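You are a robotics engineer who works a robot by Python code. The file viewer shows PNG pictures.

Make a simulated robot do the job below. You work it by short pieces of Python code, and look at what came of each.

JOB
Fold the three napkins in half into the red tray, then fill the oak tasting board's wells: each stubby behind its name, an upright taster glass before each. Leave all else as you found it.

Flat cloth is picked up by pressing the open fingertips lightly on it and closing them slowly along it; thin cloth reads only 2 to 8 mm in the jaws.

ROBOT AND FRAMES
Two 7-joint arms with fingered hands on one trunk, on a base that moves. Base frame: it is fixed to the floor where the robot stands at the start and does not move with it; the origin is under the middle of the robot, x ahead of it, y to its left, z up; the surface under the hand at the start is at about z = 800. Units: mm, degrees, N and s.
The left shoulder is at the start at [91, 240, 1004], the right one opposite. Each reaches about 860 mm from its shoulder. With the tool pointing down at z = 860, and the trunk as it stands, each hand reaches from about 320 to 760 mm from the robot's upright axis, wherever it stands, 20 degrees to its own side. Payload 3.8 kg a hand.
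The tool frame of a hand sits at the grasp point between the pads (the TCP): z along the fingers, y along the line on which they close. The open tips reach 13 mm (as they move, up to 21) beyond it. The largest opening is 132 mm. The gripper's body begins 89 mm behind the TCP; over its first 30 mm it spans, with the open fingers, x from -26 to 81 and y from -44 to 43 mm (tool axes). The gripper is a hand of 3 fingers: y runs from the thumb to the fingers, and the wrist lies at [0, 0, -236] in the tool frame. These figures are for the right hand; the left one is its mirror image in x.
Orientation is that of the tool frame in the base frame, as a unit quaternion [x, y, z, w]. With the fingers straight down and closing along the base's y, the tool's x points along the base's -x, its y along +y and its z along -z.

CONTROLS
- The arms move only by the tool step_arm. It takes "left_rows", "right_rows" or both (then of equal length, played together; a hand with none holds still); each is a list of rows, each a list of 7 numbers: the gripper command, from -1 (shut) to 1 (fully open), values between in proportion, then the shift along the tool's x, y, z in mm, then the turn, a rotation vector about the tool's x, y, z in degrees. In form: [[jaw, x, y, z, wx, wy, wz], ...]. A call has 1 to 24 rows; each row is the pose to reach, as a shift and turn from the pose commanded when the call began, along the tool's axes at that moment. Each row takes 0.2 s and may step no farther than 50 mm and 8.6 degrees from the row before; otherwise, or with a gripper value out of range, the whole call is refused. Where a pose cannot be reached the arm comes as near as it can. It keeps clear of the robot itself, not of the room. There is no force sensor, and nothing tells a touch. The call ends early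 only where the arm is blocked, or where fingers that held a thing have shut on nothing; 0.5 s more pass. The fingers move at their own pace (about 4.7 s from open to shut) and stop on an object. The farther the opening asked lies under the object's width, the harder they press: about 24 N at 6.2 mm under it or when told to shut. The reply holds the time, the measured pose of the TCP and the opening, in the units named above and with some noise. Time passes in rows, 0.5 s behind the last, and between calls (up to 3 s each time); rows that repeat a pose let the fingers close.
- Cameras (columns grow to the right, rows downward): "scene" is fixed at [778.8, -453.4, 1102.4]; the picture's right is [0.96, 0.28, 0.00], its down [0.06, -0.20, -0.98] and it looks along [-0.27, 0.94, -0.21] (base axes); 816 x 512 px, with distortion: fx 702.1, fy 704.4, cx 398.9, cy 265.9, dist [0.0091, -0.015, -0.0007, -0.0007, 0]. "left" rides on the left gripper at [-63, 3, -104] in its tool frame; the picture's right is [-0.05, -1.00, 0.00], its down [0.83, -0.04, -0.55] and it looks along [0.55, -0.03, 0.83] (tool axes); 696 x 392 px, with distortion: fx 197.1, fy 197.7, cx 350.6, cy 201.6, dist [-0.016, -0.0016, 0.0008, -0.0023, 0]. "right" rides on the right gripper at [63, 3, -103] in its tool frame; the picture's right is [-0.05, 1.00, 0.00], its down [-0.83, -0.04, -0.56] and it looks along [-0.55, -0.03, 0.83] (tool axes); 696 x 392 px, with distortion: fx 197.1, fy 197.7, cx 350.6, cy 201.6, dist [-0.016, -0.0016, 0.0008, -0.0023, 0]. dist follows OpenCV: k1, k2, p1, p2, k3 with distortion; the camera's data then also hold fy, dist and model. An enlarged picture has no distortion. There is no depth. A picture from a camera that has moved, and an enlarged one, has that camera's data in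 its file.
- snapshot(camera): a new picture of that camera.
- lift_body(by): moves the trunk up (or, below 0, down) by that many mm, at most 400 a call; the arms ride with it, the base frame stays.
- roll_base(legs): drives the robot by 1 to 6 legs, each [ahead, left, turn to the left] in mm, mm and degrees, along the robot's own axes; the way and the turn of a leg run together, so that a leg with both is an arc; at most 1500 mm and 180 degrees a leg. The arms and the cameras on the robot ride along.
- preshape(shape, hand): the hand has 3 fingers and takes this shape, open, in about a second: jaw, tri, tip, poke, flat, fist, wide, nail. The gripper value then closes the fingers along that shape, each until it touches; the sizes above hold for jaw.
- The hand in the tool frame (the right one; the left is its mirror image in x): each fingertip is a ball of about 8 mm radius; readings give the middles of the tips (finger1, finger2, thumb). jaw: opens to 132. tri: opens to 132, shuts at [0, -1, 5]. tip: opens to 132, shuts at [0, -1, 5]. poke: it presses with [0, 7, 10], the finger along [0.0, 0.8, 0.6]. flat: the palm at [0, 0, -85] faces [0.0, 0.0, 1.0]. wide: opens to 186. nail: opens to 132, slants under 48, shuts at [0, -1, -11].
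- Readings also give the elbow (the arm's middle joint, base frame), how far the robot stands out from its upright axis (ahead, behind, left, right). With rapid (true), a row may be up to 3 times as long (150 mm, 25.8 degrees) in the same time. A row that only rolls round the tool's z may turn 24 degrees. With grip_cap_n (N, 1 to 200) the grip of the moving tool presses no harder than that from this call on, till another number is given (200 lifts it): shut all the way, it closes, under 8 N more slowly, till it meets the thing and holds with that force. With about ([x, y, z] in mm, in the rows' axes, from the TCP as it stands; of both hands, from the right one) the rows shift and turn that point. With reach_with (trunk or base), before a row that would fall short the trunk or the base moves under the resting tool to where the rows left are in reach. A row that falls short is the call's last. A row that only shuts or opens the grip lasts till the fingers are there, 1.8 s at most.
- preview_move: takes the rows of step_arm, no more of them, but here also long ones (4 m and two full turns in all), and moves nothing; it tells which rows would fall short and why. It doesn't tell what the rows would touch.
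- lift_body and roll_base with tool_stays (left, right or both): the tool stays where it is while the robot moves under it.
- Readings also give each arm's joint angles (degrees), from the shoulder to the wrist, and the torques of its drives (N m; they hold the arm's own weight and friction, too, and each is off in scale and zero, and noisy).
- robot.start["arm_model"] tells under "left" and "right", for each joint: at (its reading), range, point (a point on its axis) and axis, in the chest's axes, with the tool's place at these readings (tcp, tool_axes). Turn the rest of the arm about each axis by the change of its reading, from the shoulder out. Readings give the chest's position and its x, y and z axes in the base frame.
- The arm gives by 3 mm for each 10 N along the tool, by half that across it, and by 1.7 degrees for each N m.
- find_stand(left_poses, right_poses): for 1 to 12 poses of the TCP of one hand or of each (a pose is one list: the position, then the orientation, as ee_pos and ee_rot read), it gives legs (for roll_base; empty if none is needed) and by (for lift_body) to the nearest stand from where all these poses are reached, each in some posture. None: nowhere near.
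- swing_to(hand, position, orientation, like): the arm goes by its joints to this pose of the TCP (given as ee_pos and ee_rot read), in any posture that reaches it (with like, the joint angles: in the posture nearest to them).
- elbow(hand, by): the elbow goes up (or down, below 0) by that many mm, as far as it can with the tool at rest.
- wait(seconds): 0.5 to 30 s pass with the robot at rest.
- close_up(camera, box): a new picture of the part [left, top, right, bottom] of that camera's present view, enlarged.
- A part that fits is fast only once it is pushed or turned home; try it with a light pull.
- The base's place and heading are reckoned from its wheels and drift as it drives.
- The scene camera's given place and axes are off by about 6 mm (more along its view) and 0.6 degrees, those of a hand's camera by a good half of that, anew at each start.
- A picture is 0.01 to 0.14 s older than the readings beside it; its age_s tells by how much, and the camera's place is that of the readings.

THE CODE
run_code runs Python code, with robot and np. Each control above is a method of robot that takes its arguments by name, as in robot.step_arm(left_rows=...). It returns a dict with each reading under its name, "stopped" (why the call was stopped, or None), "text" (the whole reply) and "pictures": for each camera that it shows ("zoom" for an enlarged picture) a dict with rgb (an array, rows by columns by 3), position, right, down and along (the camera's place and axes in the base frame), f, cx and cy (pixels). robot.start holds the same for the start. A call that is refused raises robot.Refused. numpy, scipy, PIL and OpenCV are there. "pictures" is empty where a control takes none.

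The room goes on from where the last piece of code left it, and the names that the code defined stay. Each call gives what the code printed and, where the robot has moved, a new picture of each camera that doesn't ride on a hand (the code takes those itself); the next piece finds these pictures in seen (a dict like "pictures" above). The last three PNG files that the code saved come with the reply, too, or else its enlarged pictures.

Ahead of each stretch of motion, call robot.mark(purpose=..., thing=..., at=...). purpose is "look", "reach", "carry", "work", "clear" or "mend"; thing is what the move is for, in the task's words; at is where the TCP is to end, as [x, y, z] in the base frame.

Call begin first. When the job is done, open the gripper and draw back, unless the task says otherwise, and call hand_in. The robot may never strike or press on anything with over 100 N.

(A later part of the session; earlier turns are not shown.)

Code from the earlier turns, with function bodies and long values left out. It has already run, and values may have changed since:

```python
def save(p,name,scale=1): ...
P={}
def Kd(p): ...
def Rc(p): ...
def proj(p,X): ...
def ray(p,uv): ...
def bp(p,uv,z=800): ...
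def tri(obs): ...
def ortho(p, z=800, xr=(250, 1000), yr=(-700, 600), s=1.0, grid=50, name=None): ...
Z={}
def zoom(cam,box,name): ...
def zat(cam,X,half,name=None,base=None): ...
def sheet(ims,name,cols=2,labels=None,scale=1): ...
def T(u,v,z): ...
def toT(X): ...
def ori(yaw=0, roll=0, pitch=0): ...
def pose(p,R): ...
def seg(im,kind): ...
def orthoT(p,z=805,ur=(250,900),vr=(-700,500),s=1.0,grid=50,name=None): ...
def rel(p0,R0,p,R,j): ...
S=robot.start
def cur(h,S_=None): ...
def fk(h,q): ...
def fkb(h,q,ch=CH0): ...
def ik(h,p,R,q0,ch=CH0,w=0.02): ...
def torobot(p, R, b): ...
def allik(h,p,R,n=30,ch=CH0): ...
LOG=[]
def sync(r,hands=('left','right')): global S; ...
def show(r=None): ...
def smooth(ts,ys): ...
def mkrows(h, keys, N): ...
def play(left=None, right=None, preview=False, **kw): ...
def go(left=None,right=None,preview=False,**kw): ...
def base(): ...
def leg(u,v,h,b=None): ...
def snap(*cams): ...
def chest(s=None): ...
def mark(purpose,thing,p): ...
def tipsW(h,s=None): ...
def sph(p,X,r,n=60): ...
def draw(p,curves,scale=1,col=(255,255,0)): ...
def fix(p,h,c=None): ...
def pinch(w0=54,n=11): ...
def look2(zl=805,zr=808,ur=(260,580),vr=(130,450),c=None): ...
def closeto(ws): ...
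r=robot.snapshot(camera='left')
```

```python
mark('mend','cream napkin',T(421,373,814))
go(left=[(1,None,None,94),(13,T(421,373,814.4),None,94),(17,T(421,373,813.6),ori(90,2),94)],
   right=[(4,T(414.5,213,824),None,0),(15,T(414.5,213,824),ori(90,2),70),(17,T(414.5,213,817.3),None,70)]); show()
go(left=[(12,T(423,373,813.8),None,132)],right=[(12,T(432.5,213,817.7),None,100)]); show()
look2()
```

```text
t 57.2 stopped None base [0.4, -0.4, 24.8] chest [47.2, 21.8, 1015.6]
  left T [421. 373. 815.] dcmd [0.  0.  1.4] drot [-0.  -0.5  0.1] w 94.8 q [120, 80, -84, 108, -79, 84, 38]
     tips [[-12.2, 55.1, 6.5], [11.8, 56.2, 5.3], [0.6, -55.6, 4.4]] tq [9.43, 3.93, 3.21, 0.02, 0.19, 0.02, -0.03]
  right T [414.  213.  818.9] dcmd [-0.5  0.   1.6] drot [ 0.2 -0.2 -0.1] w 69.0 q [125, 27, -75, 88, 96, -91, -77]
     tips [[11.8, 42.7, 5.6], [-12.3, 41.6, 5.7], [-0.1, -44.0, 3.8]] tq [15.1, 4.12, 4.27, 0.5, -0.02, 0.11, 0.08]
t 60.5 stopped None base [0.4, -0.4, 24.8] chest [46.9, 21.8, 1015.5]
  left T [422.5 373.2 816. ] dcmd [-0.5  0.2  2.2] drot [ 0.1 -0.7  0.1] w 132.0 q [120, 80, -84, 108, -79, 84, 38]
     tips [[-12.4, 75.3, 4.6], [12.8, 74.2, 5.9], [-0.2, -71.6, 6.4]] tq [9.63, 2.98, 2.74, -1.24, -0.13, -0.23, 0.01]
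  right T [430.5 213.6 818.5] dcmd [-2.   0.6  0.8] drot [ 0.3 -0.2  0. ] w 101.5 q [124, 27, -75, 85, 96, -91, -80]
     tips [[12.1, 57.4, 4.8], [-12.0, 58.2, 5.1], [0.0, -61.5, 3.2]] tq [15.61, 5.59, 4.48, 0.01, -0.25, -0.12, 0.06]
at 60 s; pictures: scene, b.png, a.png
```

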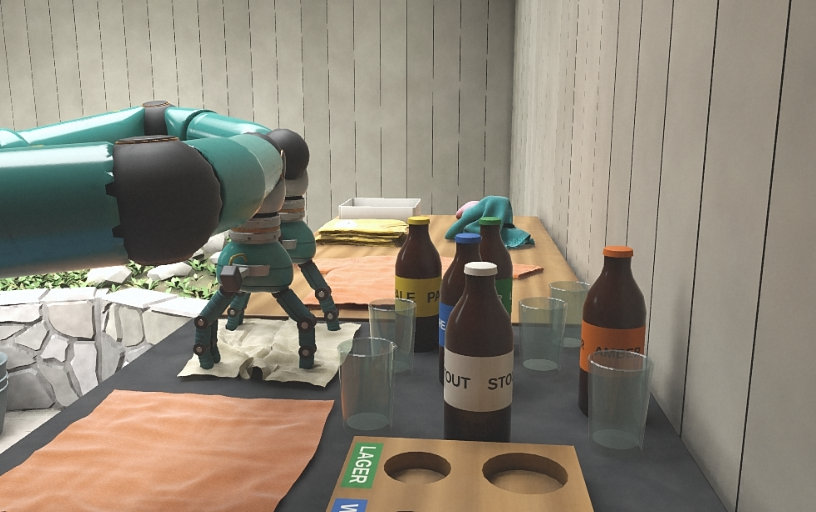

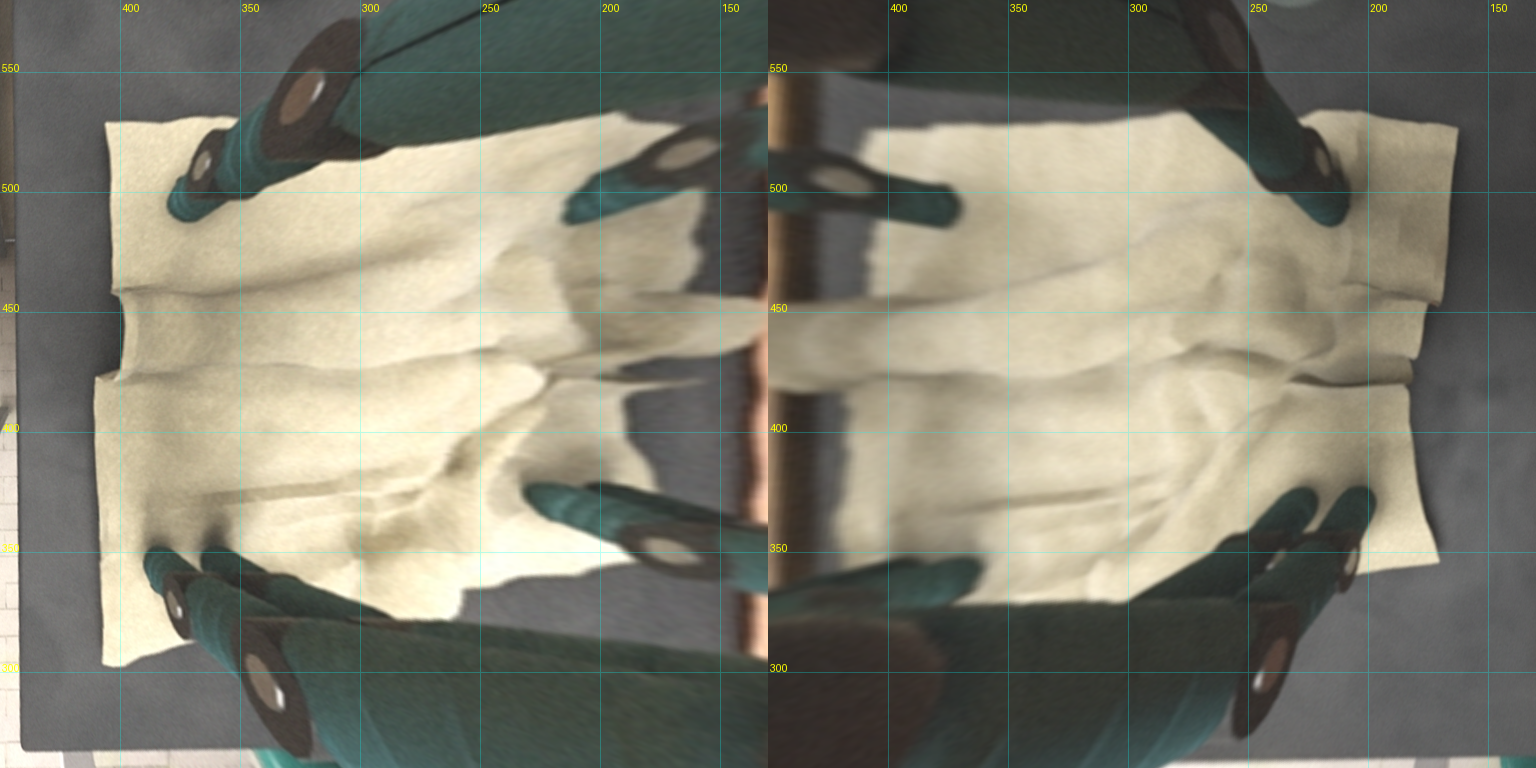

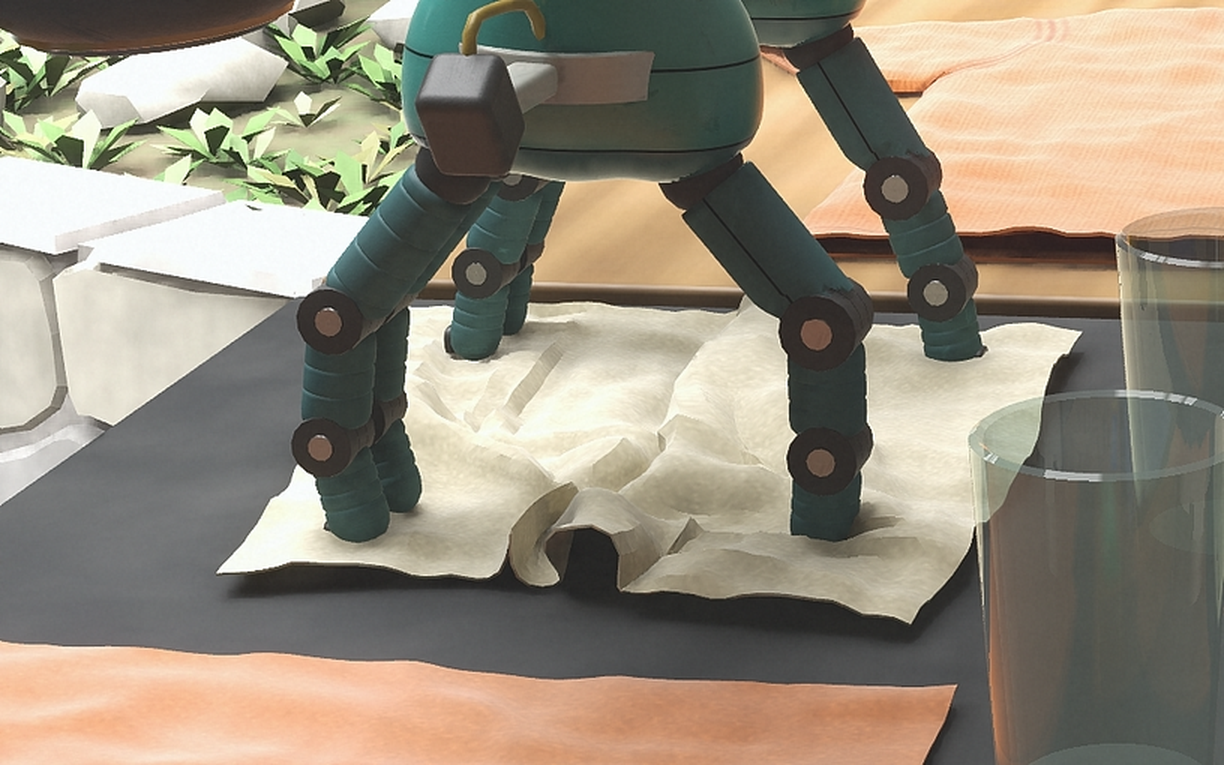

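```python
mark('mend','cream napkin',T(387,373,815))
go(left=[(3,T(423,373,815.0),ori(90,-1.5),132),(22,T(387,373,815.0),None,132)],right=[(3,T(432.5,213,818.7),ori(90,-1.5),101),(22,T(378,213,818.9),None,132)]); show()
look2(ur=(240,560))
```

```text
t 65.4 stopped None base [0.4, -0.5, 24.8] chest [48.0, 22.1, 1015.1]
  left T [387.7 373.4 815.1] dcmd [0.7 0.4 0.1] drot [0.1 0.4 0.1] w 132.0 q [118, 86, -83, 118, -81, 82, 42]
     tips [[-11.5, 73.0, 6.6], [11.7, 74.8, 5.1], [-0.3, -74.9, 4.8]] tq [9.08, 3.84, 3.28, -1.37, 0.09, 0.26, 0.01]
  right T [377.6 213.1 818.4] dcmd [-0.4  0.1 -0.5] drot [0.2 0.1 0.1] w 131.2 q [126, 26, -76, 95, 94, -90, -68]
     tips [[11.4, 75.3, 5.0], [-11.8, 74.4, 5.6], [0.4, -75.1, 3.9]] tq [15.95, 4.25, 5.71, 0.43, 0.01, -0.06, 0.01]
at 66 s; pictures: scene, b.png, a.png
```

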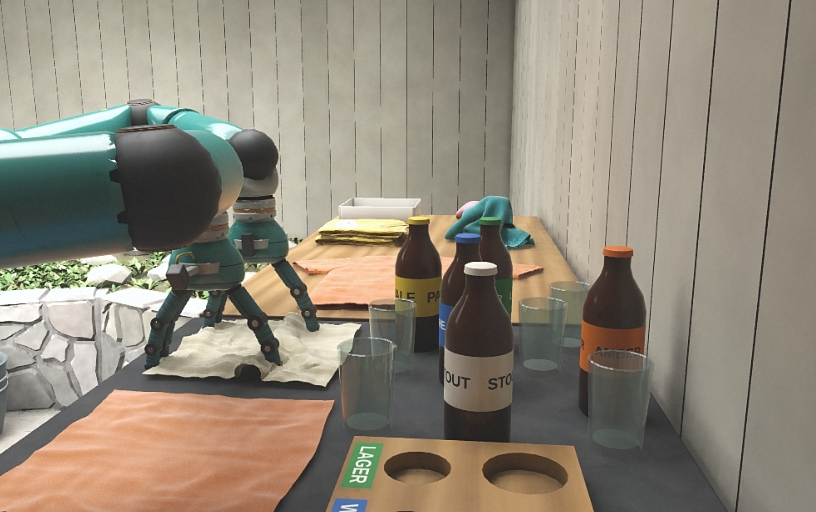

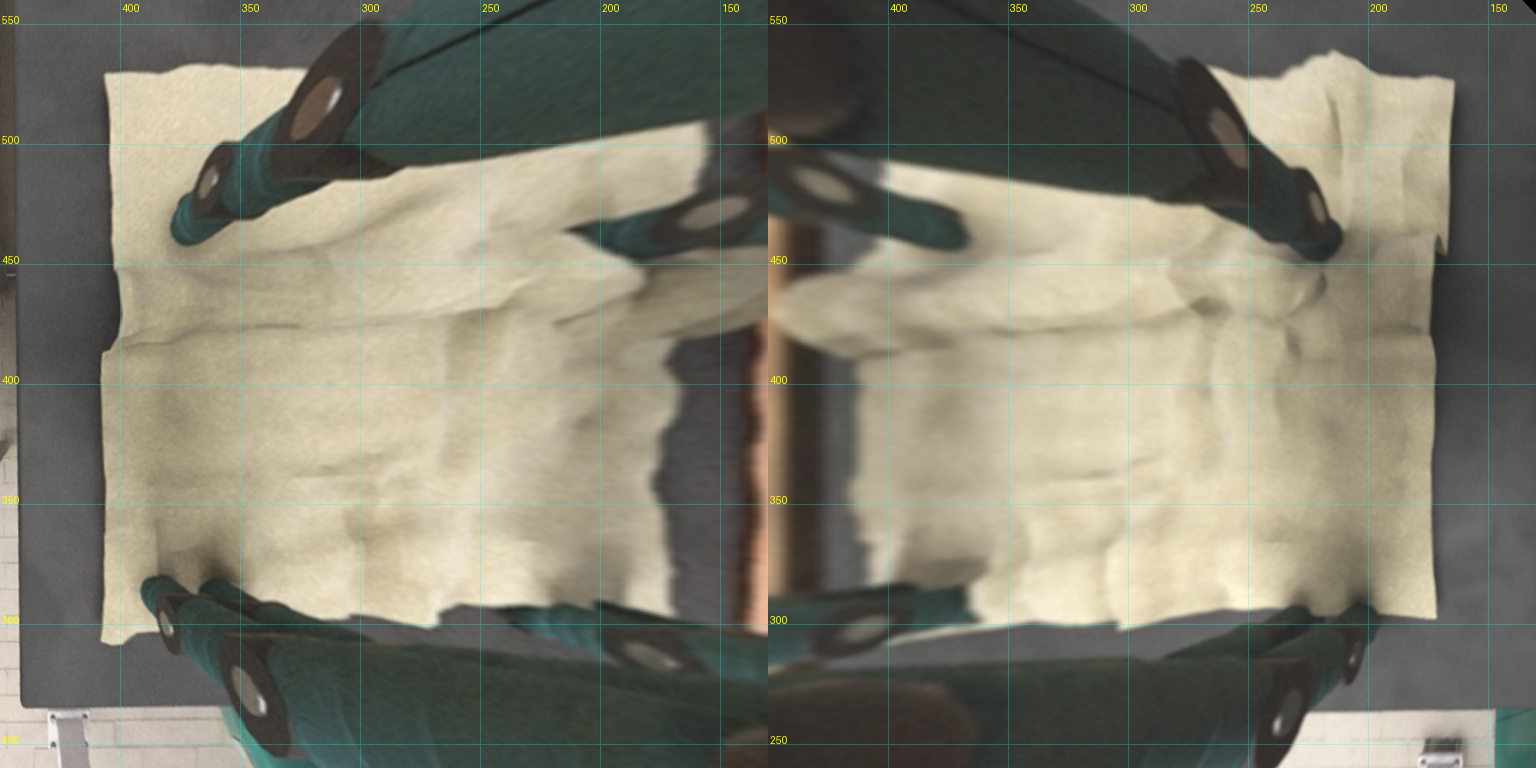

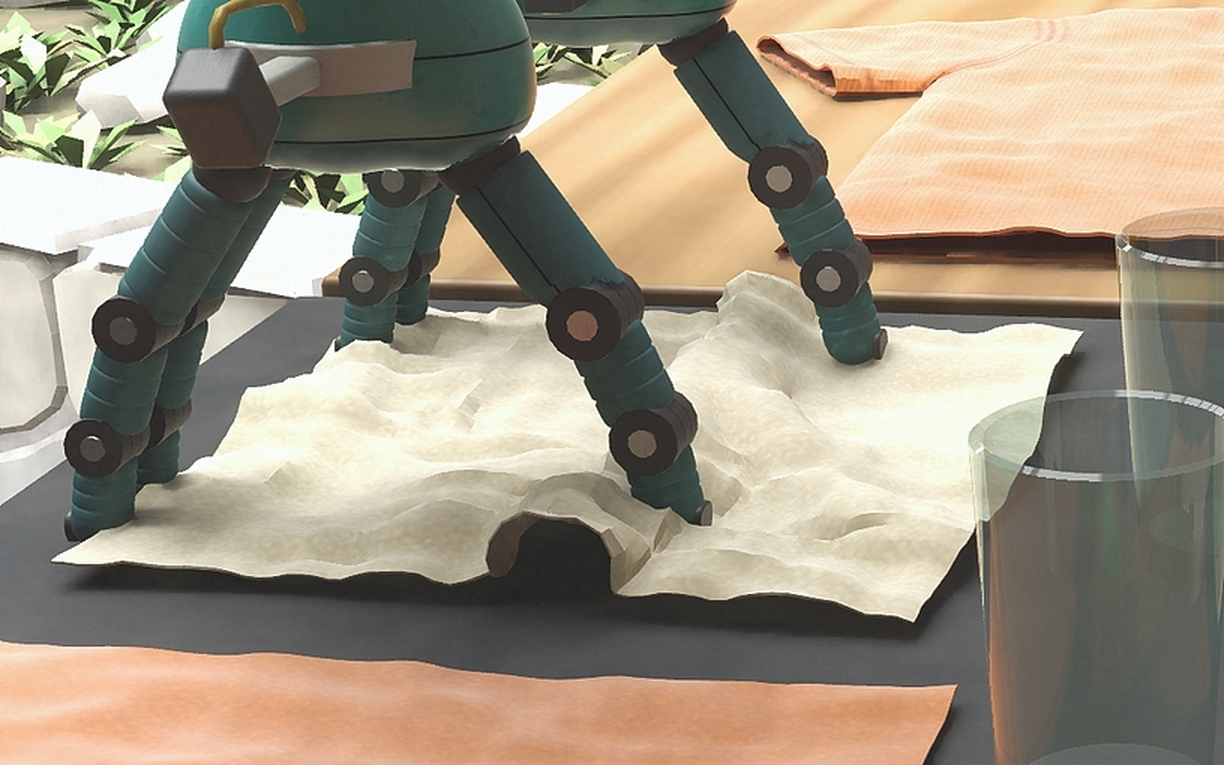

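```python
mark('work','cream napkin',T(465,371,815))
go(left=[(2,T(390,373,824),None,122),(9,T(429,371,823),ori(90,-2.5),84),(12,T(429,371,815.2),None,90),(13,None,None,90)],
   right=[(2,T(381,213,828),None,122),(9,T(434,213,827),ori(90,-2.5),84),(12,T(434,213,819.0),None,90),(13,None,None,90)]); show()
go(left=[(14,T(463,371,815.2),None,90)],right=[(14,T(468,213,819.0),None,90)]); show()
look2(ur=(260,580))
```

```text
t 68.7 stopped None base [0.5, -0.4, 24.8] chest [47.9, 22.1, 1015.5]
  left T [430.4 370.9 816.4] dcmd [ 1.4 -0.1  1.2] drot [-0.3  0.3  0. ] w 88.0 q [120, 81, -84, 110, -81, 81, 40]
     tips [[-11.9, 50.9, 5.1], [11.7, 51.9, 5.2], [0.0, -53.9, 4.2]] tq [10.1, 3.09, 3.48, -0.64, 0.48, 0.14, 0.01]
  right T [434.7 213.3 820.6] dcmd [0.7 0.3 1.6] drot [0.2 0.4 0.1] w 87.8 q [126, 28, -76, 87, 93, -90, -78]
     tips [[11.6, 51.0, 4.3], [-11.9, 51.6, 5.0], [-0.1, -53.9, 3.6]] tq [14.43, 3.8, 4.75, 0.75, 0.3, 0.07, 0.01]
t 72.0 stopped None base [0.5, -0.4, 24.8] chest [47.1, 22.1, 1015.7]
  left T [462.1 371.1 816.6] dcmd [-0.9  0.1  1.4] drot [-0.1  0.4  0.1] w 88.0 q [120, 76, -84, 102, -81, 82, 37]
     tips [[-11.9, 50.9, 5.1], [11.7, 51.9, 5.2], [0.0, -53.9, 4.2]] tq [11.93, 3.1, 4.1, -1.57, -0.49, -0.39, 0.02]
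  right T [465.5 213.9 821.1] dcmd [-2.5  0.9  2.1] drot [-0.   0.5  0.1] w 89.5 q [125, 28, -76, 81, 93, -91, -84]
     tips [[12.5, 52.4, 5.0], [-11.2, 52.0, 5.8], [-0.1, -53.9, 3.6]] tq [15.5, 5.57, 3.92, -0.49, -0.85, -0.17, 0.0]
at 72 s; pictures: scene, b.png, a.png
```

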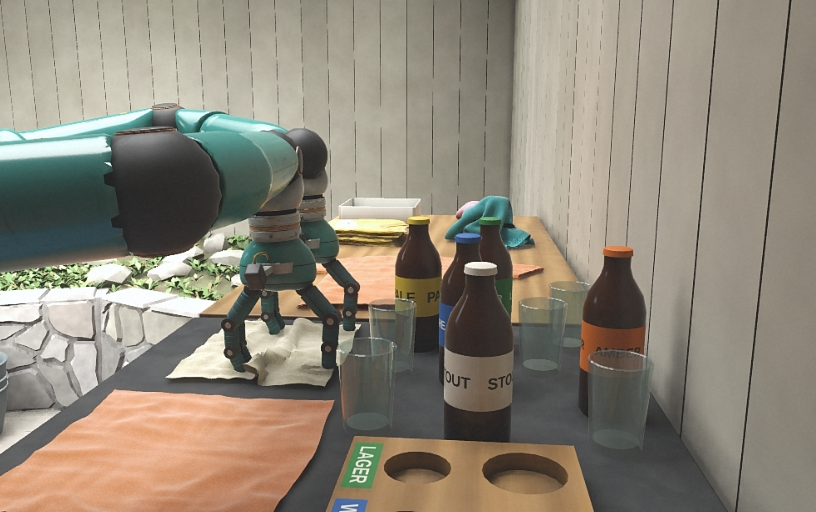

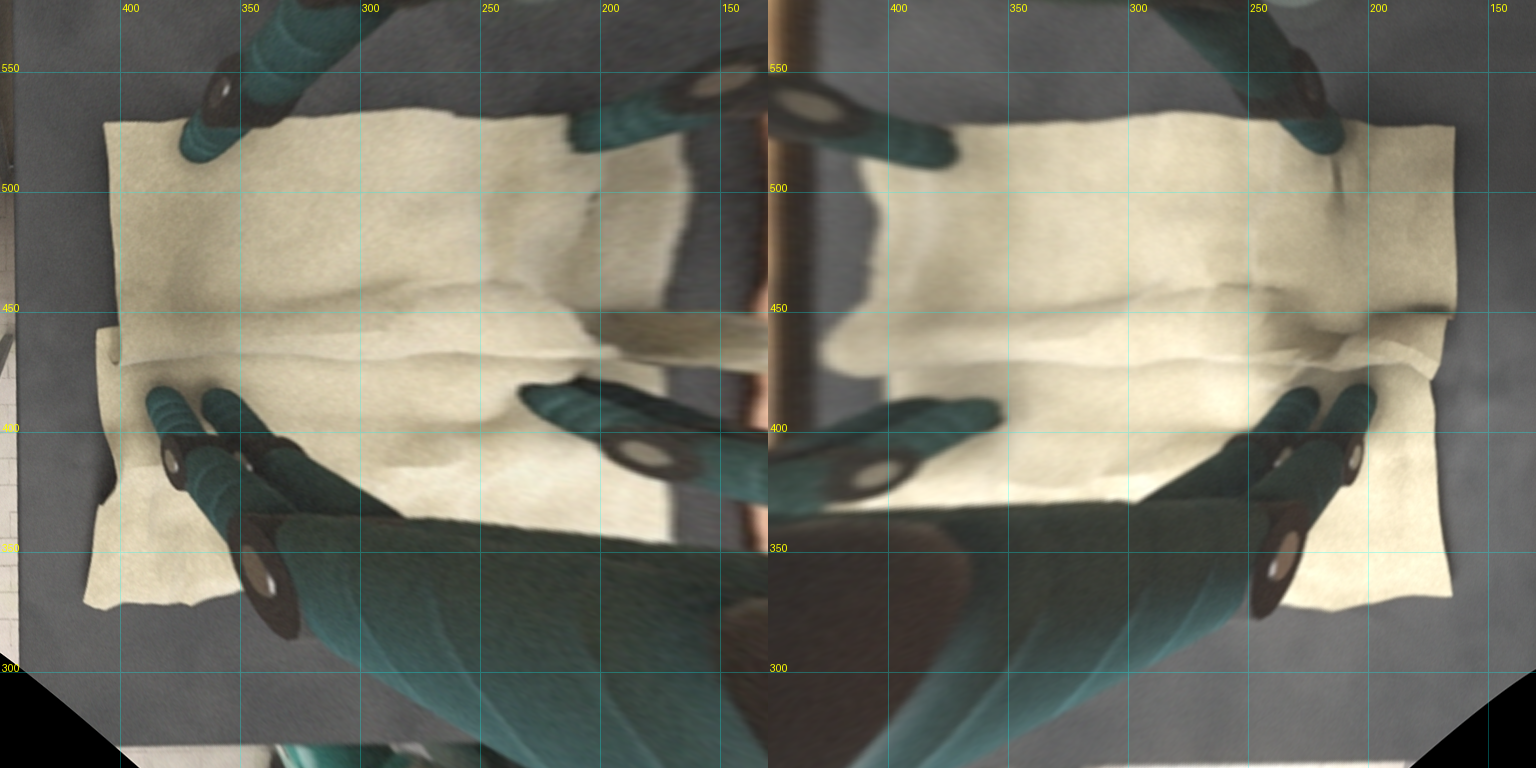

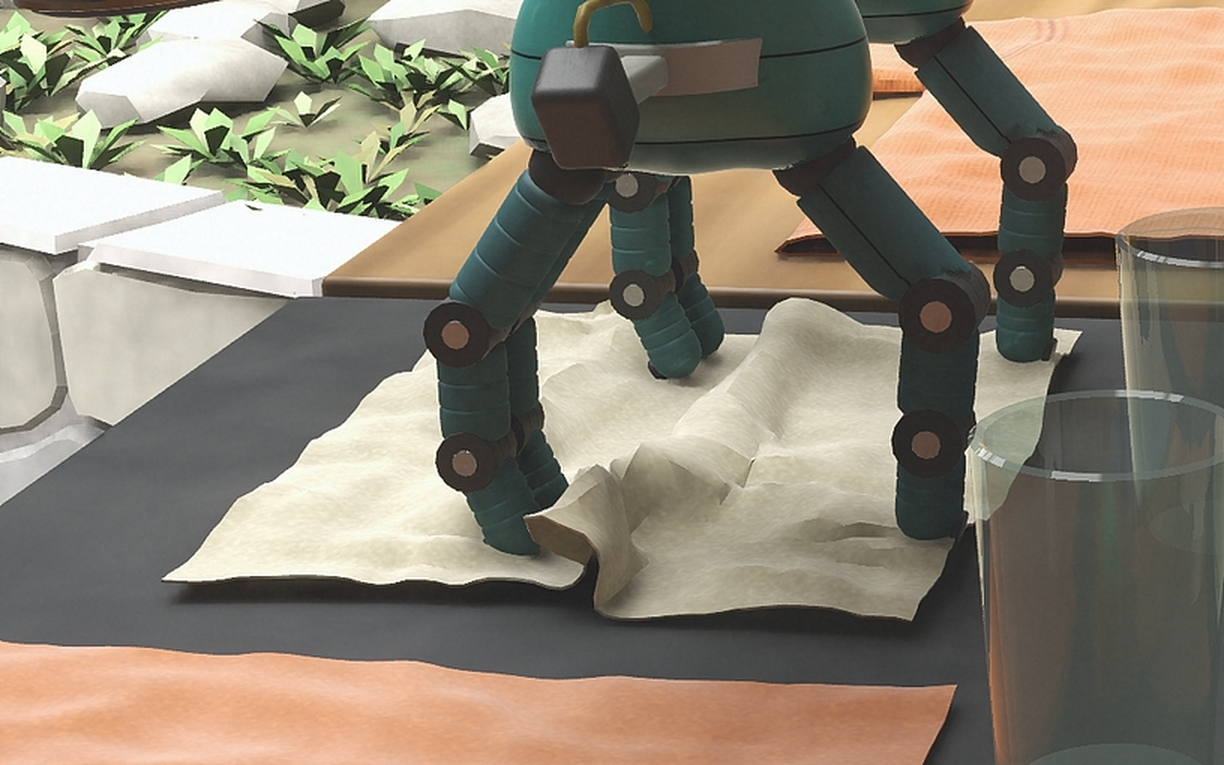

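```python
mark('work','cream napkin',T(447,371,815))
def seq(v,uf,zc):
    s=[]
    ws=np.linspace(90,30,13)[1:]
    for i,w in enumerate(ws):
        s.append((T(uf+8+w/2,v,zc+min(i+1,2)*1.5+0.5),ori(90,-2.5+2.5*(i+1)/12),w))
    return s
play(left=seq(371,411.5,815.2),right=seq(213,412.5,819.0)); show()
look2(ur=(260,580))
q=zat('right',T(435,371,812),58); q2=zat('left',T(435,213,812),58); sheet([q['rgb'],q2['rgb']],'c.png',2)
```

```text
t 75.0 stopped None base [0.4, -0.5, 24.8] chest [47.8, 22.3, 1014.6]
  left T [435.2 371.3 817.9] dcmd [ 0.7  0.3 -0.8] drot [-0.2 -0.1 -0.1] w 27.8 q [121, 79, -85, 106, -79, 83, 38]
     tips [[-12.0, 19.3, 3.1], [12.0, 19.7, 3.9], [-0.3, -17.6, 1.9]] tq [11.88, 3.37, 4.58, -2.0, -0.09, 0.0, -0.09]
  right T [435.4 213.5 822.4] dcmd [-0.1  0.5 -0.1] drot [-0.1 -0.2  0.1] w 30.0 q [126, 27, -76, 85, 95, -91, -80]
     tips [[11.7, 21.8, 4.9], [-12.0, 22.2, 4.2], [0.0, -21.6, 2.6]] tq [16.72, 4.45, 5.87, 0.06, -0.07, 0.06, 0.01]
at 75 s; pictures: scene, b.png, a.png, c.png
```

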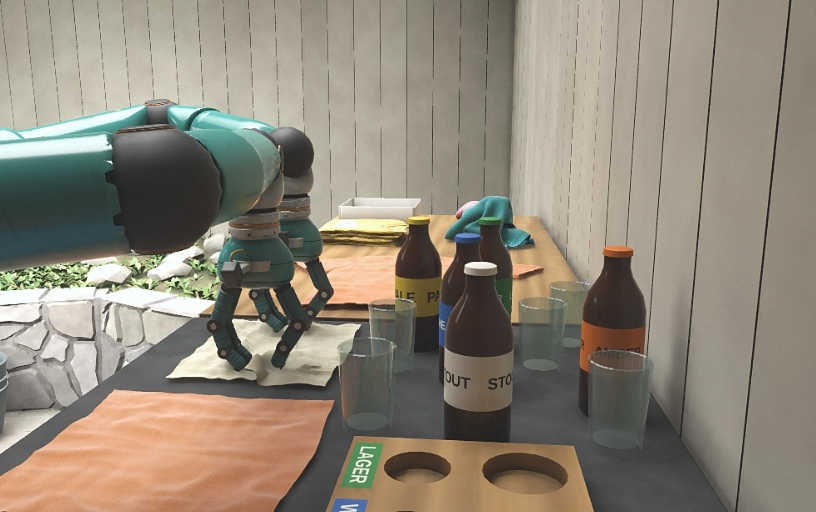

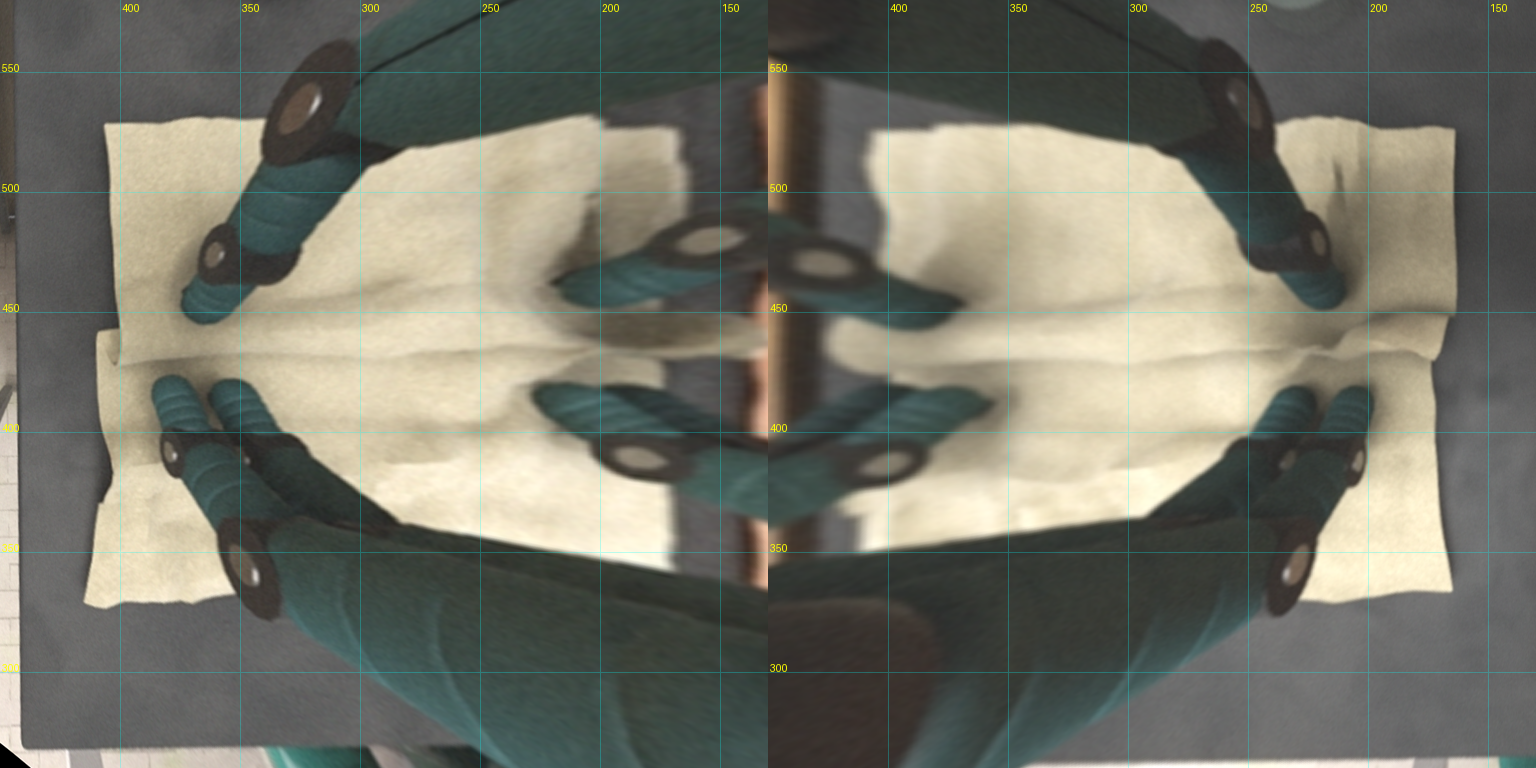

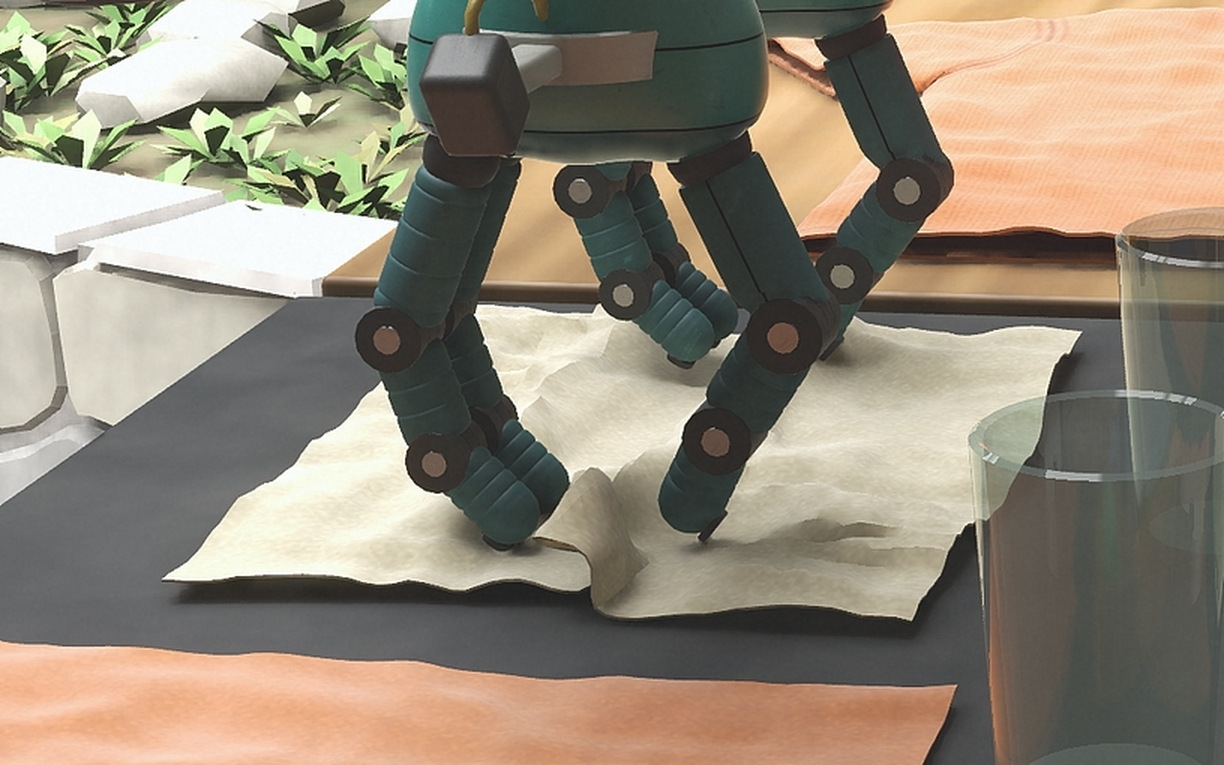

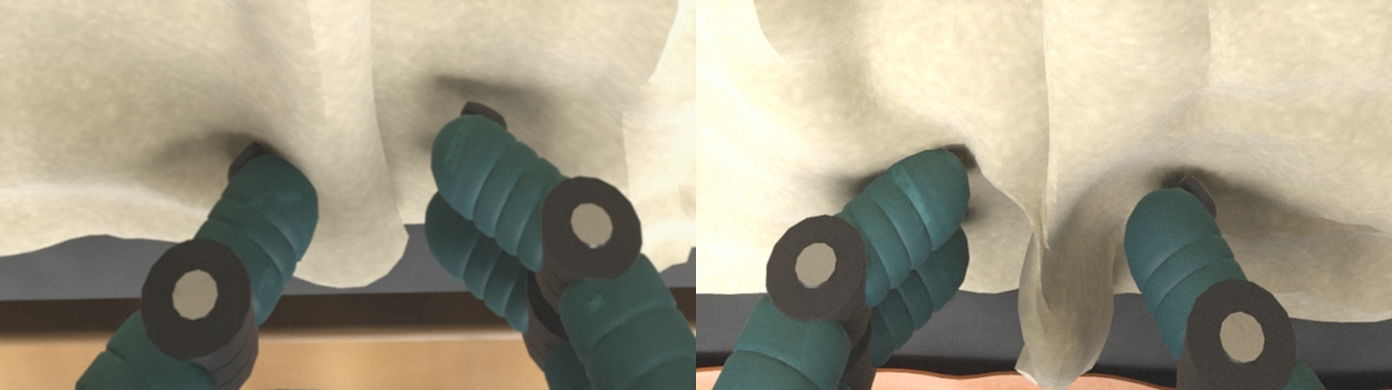

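```python
L=[(T(u,371,z),ori(90,-0.5),w) for u,z,w in [(434.5,814.5,30),(434.5,813,30),(437,813,25),(440,813,20),(443,813,14),(446,813,7),(447,813,0),(447,814,0),(447,814.5,0)]]
Rr=[(p+T(1,-158,4.2),R,w) for p,R,w in L]
play(left=L,right=Rr); show()
look2(ur=(260,580))
q=zat('right',T(445,371,812),58); q2=zat('left',T(445,213,812),58); sheet([q['rgb'],q2['rgb']],'c.png',2)
```

```text
t 77.3 stopped None base [0.5, -0.4, 24.8] chest [47.9, 22.5, 1014.5]
  left T [447.5 371.2 813.3] dcmd [ 0.5  0.2 -1.2] drot [-0.   0.  -0.1] w 6.0 q [121, 77, -85, 104, -80, 82, 37]
     tips [[-11.8, 4.8, 4.6], [12.1, 7.5, 2.3], [-0.5, -2.9, 0.0]] tq [11.8, 4.34, 4.78, -2.3, -0.42, 0.23, -0.02]
  right T [448.3 213.3 817.9] dcmd [ 0.3  0.3 -0.8] drot [-0.1 -0.1  0.1] w 8.5 q [125, 28, -76, 83, 94, -91, -82]
     tips [[12.1, 8.2, 3.1], [-12.5, 8.6, 2.9], [0.1, -4.9, 0.2]] tq [16.83, 4.77, 5.39, -0.08, 0.05, -0.36, 0.1]
at 77 s; pictures: scene, b.png, a.png, c.png
```

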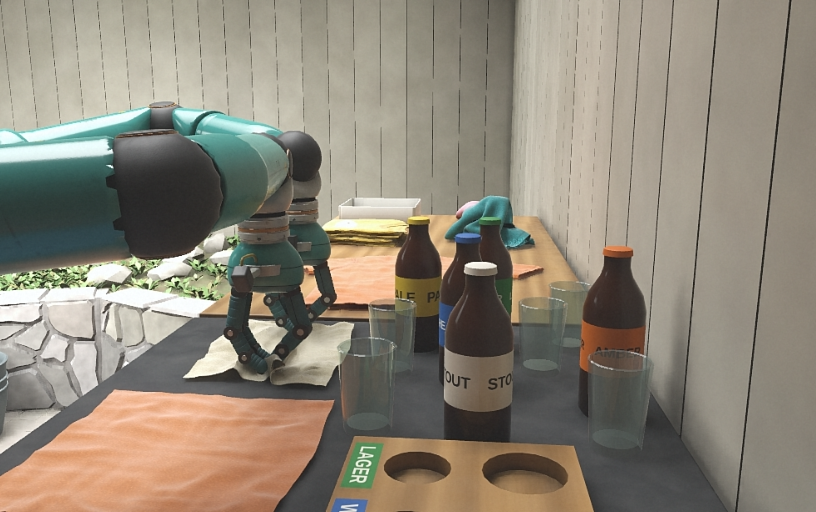

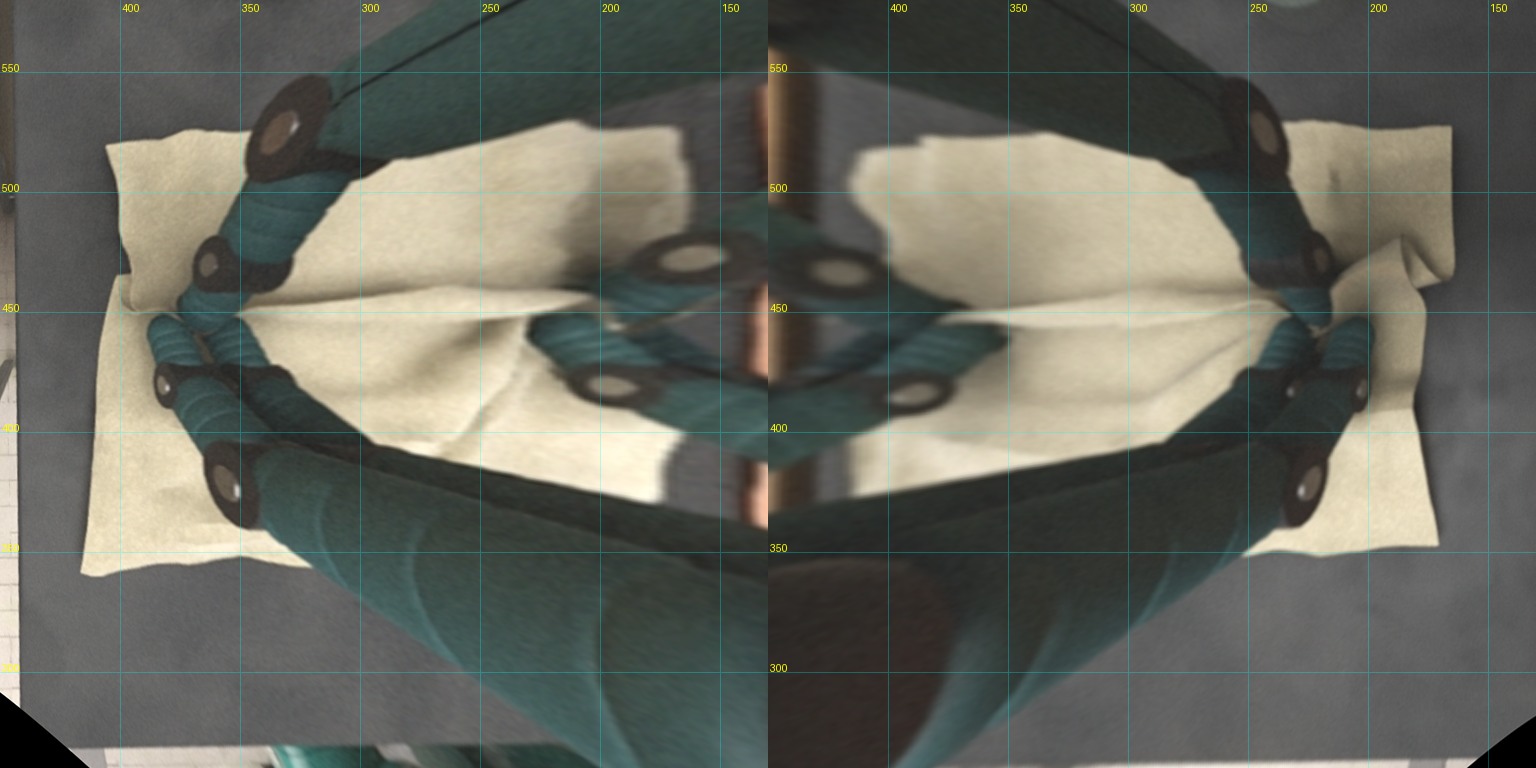

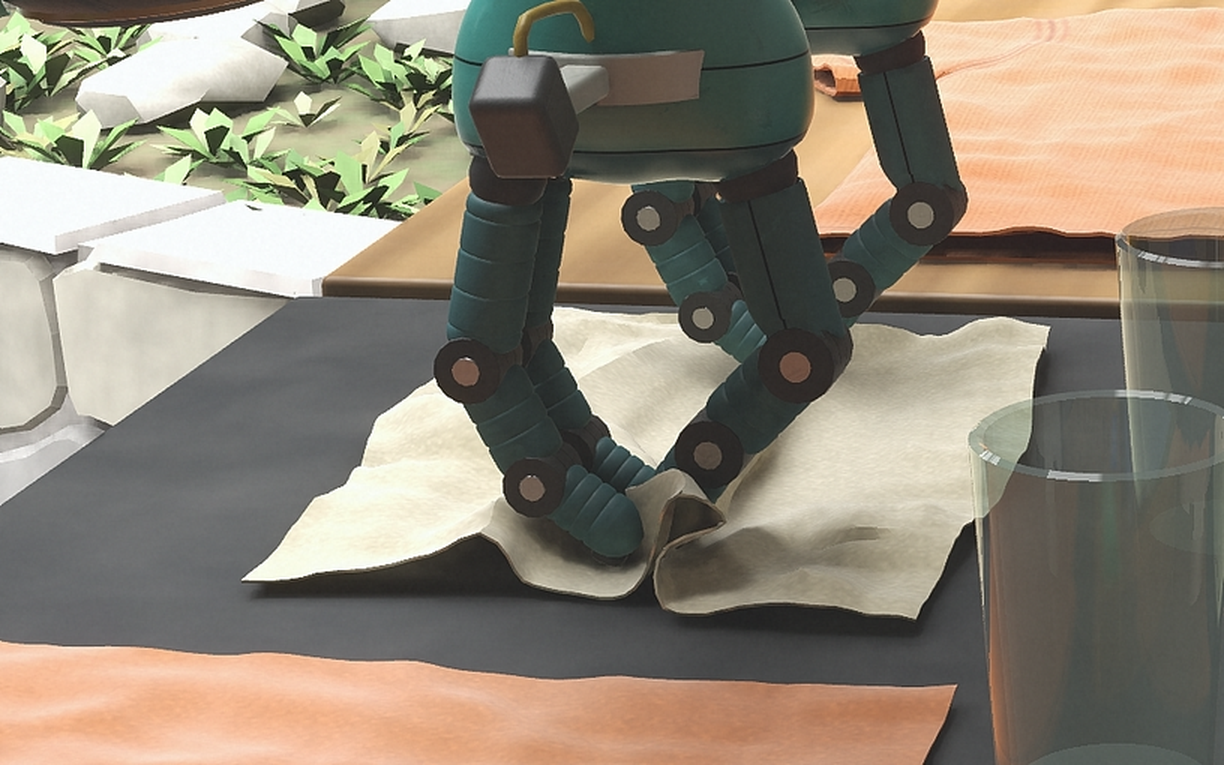

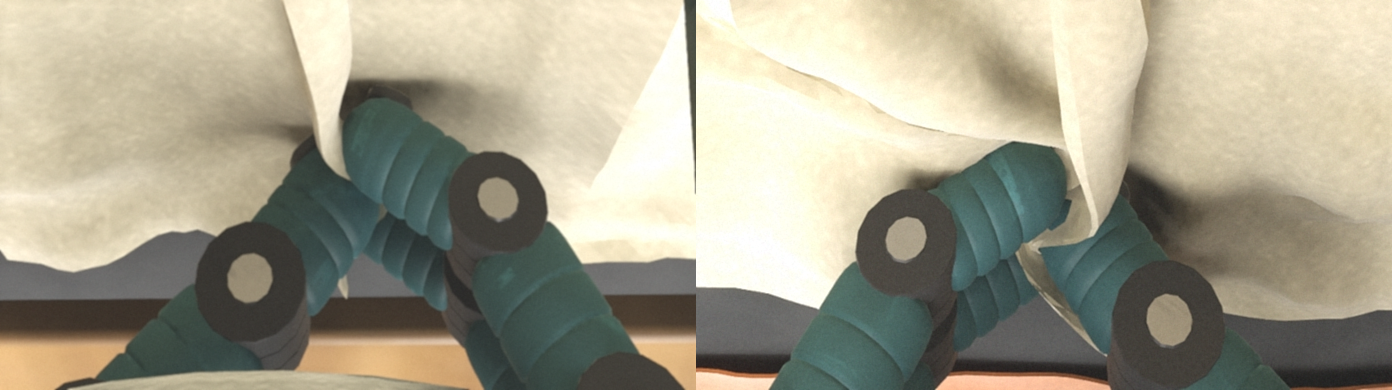

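```python
mark('carry','cream napkin',T(410,335,1000))
Lk=[(9,T(440,372,890),ori(90),None),(20,T(410,335,1000),None,None)]
Rk=[(9,T(439,210,894),ori(90),None),(20,T(408,171,1004),None,None)]
go(left=Lk,right=Rk,preview=True)
go(left=Lk,right=Rk); show()
snap('scene','left','right'); save(zat('scene',T(410,250,950),150),'a.png',1.5); sheet([P['left']['rgb'],P['right']['rgb']],'b.png',2)
```

```text
every row is in reach
left fingertips at the last pose, as now bent (base frame): [[341.0, 410.0, 995.0], [344.0, 386.0, 996.0], [352.0, 400.0, 999.0]]
right fingertips at the last pose, as now bent (base frame): [[368.0, 224.0, 1000.0], [364.0, 248.0, 1000.0], [379.0, 238.0, 1003.0]]
t 81.6 stopped None base [0.4, -0.4, 24.8] chest [47.9, 22.5, 1014.8]
  left T [410.7 334.3 998.9] dcmd [ 0.7 -0.7 -1.1] drot [-0.1 -0.1 -0.2] w 4.0 q [139, 77, -76, 101, -65, 104, 43]
     tips [[-11.8, 4.8, 4.6], [11.6, 5.4, 3.3], [-0.5, -2.9, 0.0]] tq [11.5, 2.36, 4.05, -3.22, -0.72, 0.64, 0.07]
  right T [ 407.9  172.5 1003. ] dcmd [-0.1  1.5 -1. ] drot [-0.1 -0.2  0.4] w 6.8 q [143, 35, -69, 86, 113, -103, -78]
     tips [[12.2, 6.6, 3.4], [-12.7, 7.4, 4.3], [0.1, -4.9, 0.2]] tq [15.57, 6.47, 4.88, -0.96, 0.25, -0.9, 0.08]
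at 82 s; pictures: scene, a.png, b.png
```

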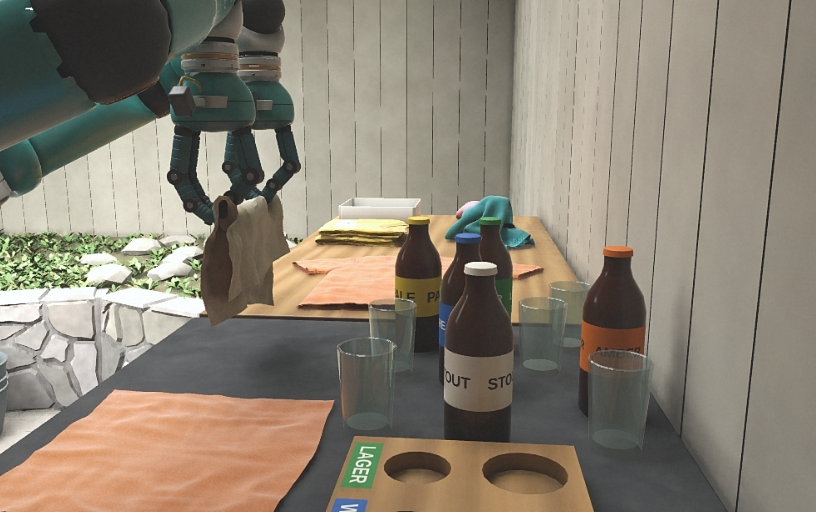

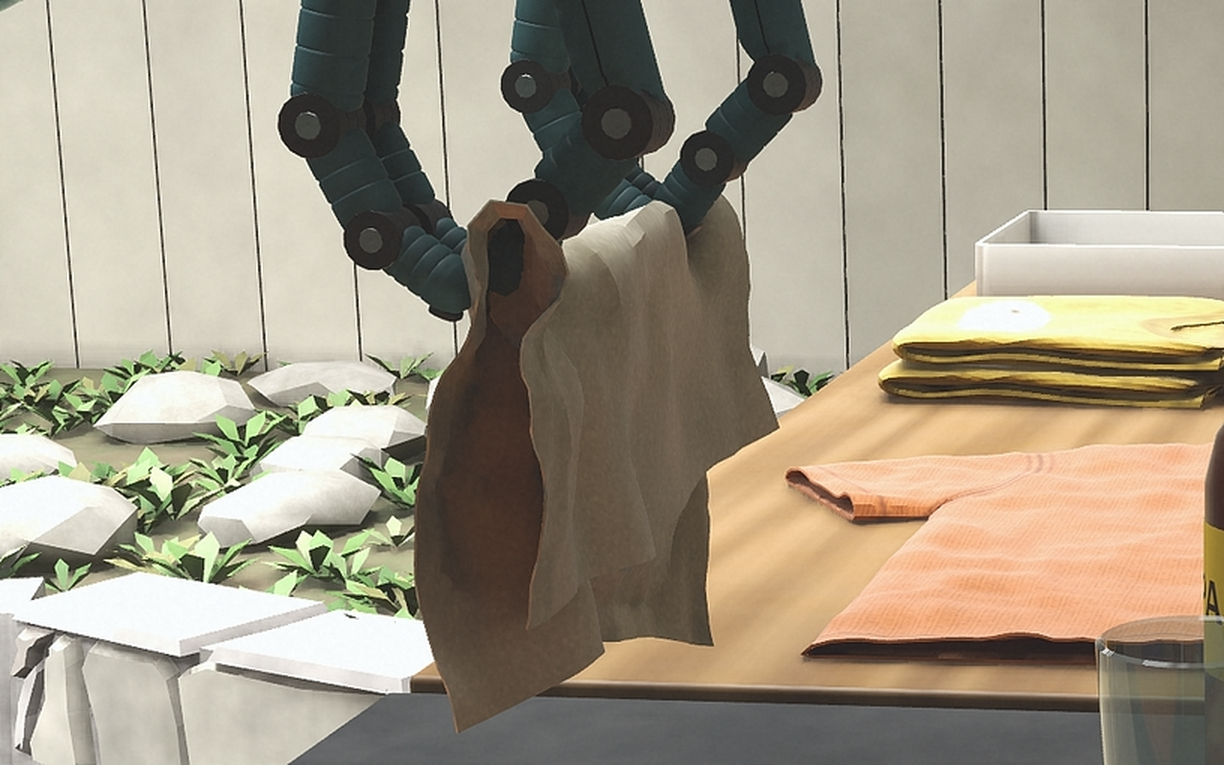

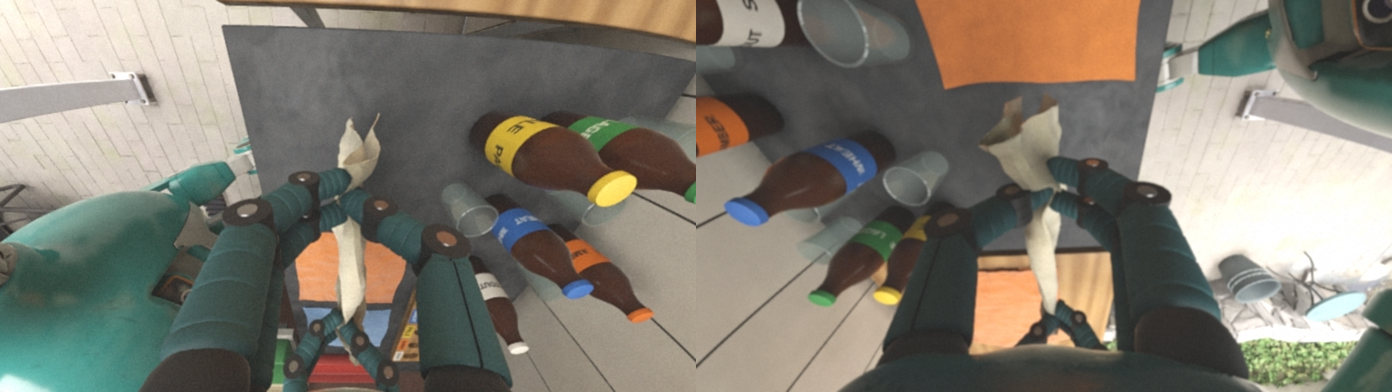

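```python
P5=dict(P);S5=S
Z['L5a']=zat('left',T(650,330,900),150); Z['L5b']=zat('left',T(700,150,900),110)
Z['R5a']=zat('right',T(650,270,900),140); Z['R5b']=zat('right',T(680,120,880),140)
sheet([Z[k]['rgb'] for k in('L5a','L5b','R5a','R5b')],'a.png',2)
q=zat('left',T(410,360,950),90); q2=zat('right',T(408,150,950),90); sheet([q['rgb'],q2['rgb']],'b.png',2)
```

```text
at 82 s; pictures: a.png, b.png
```

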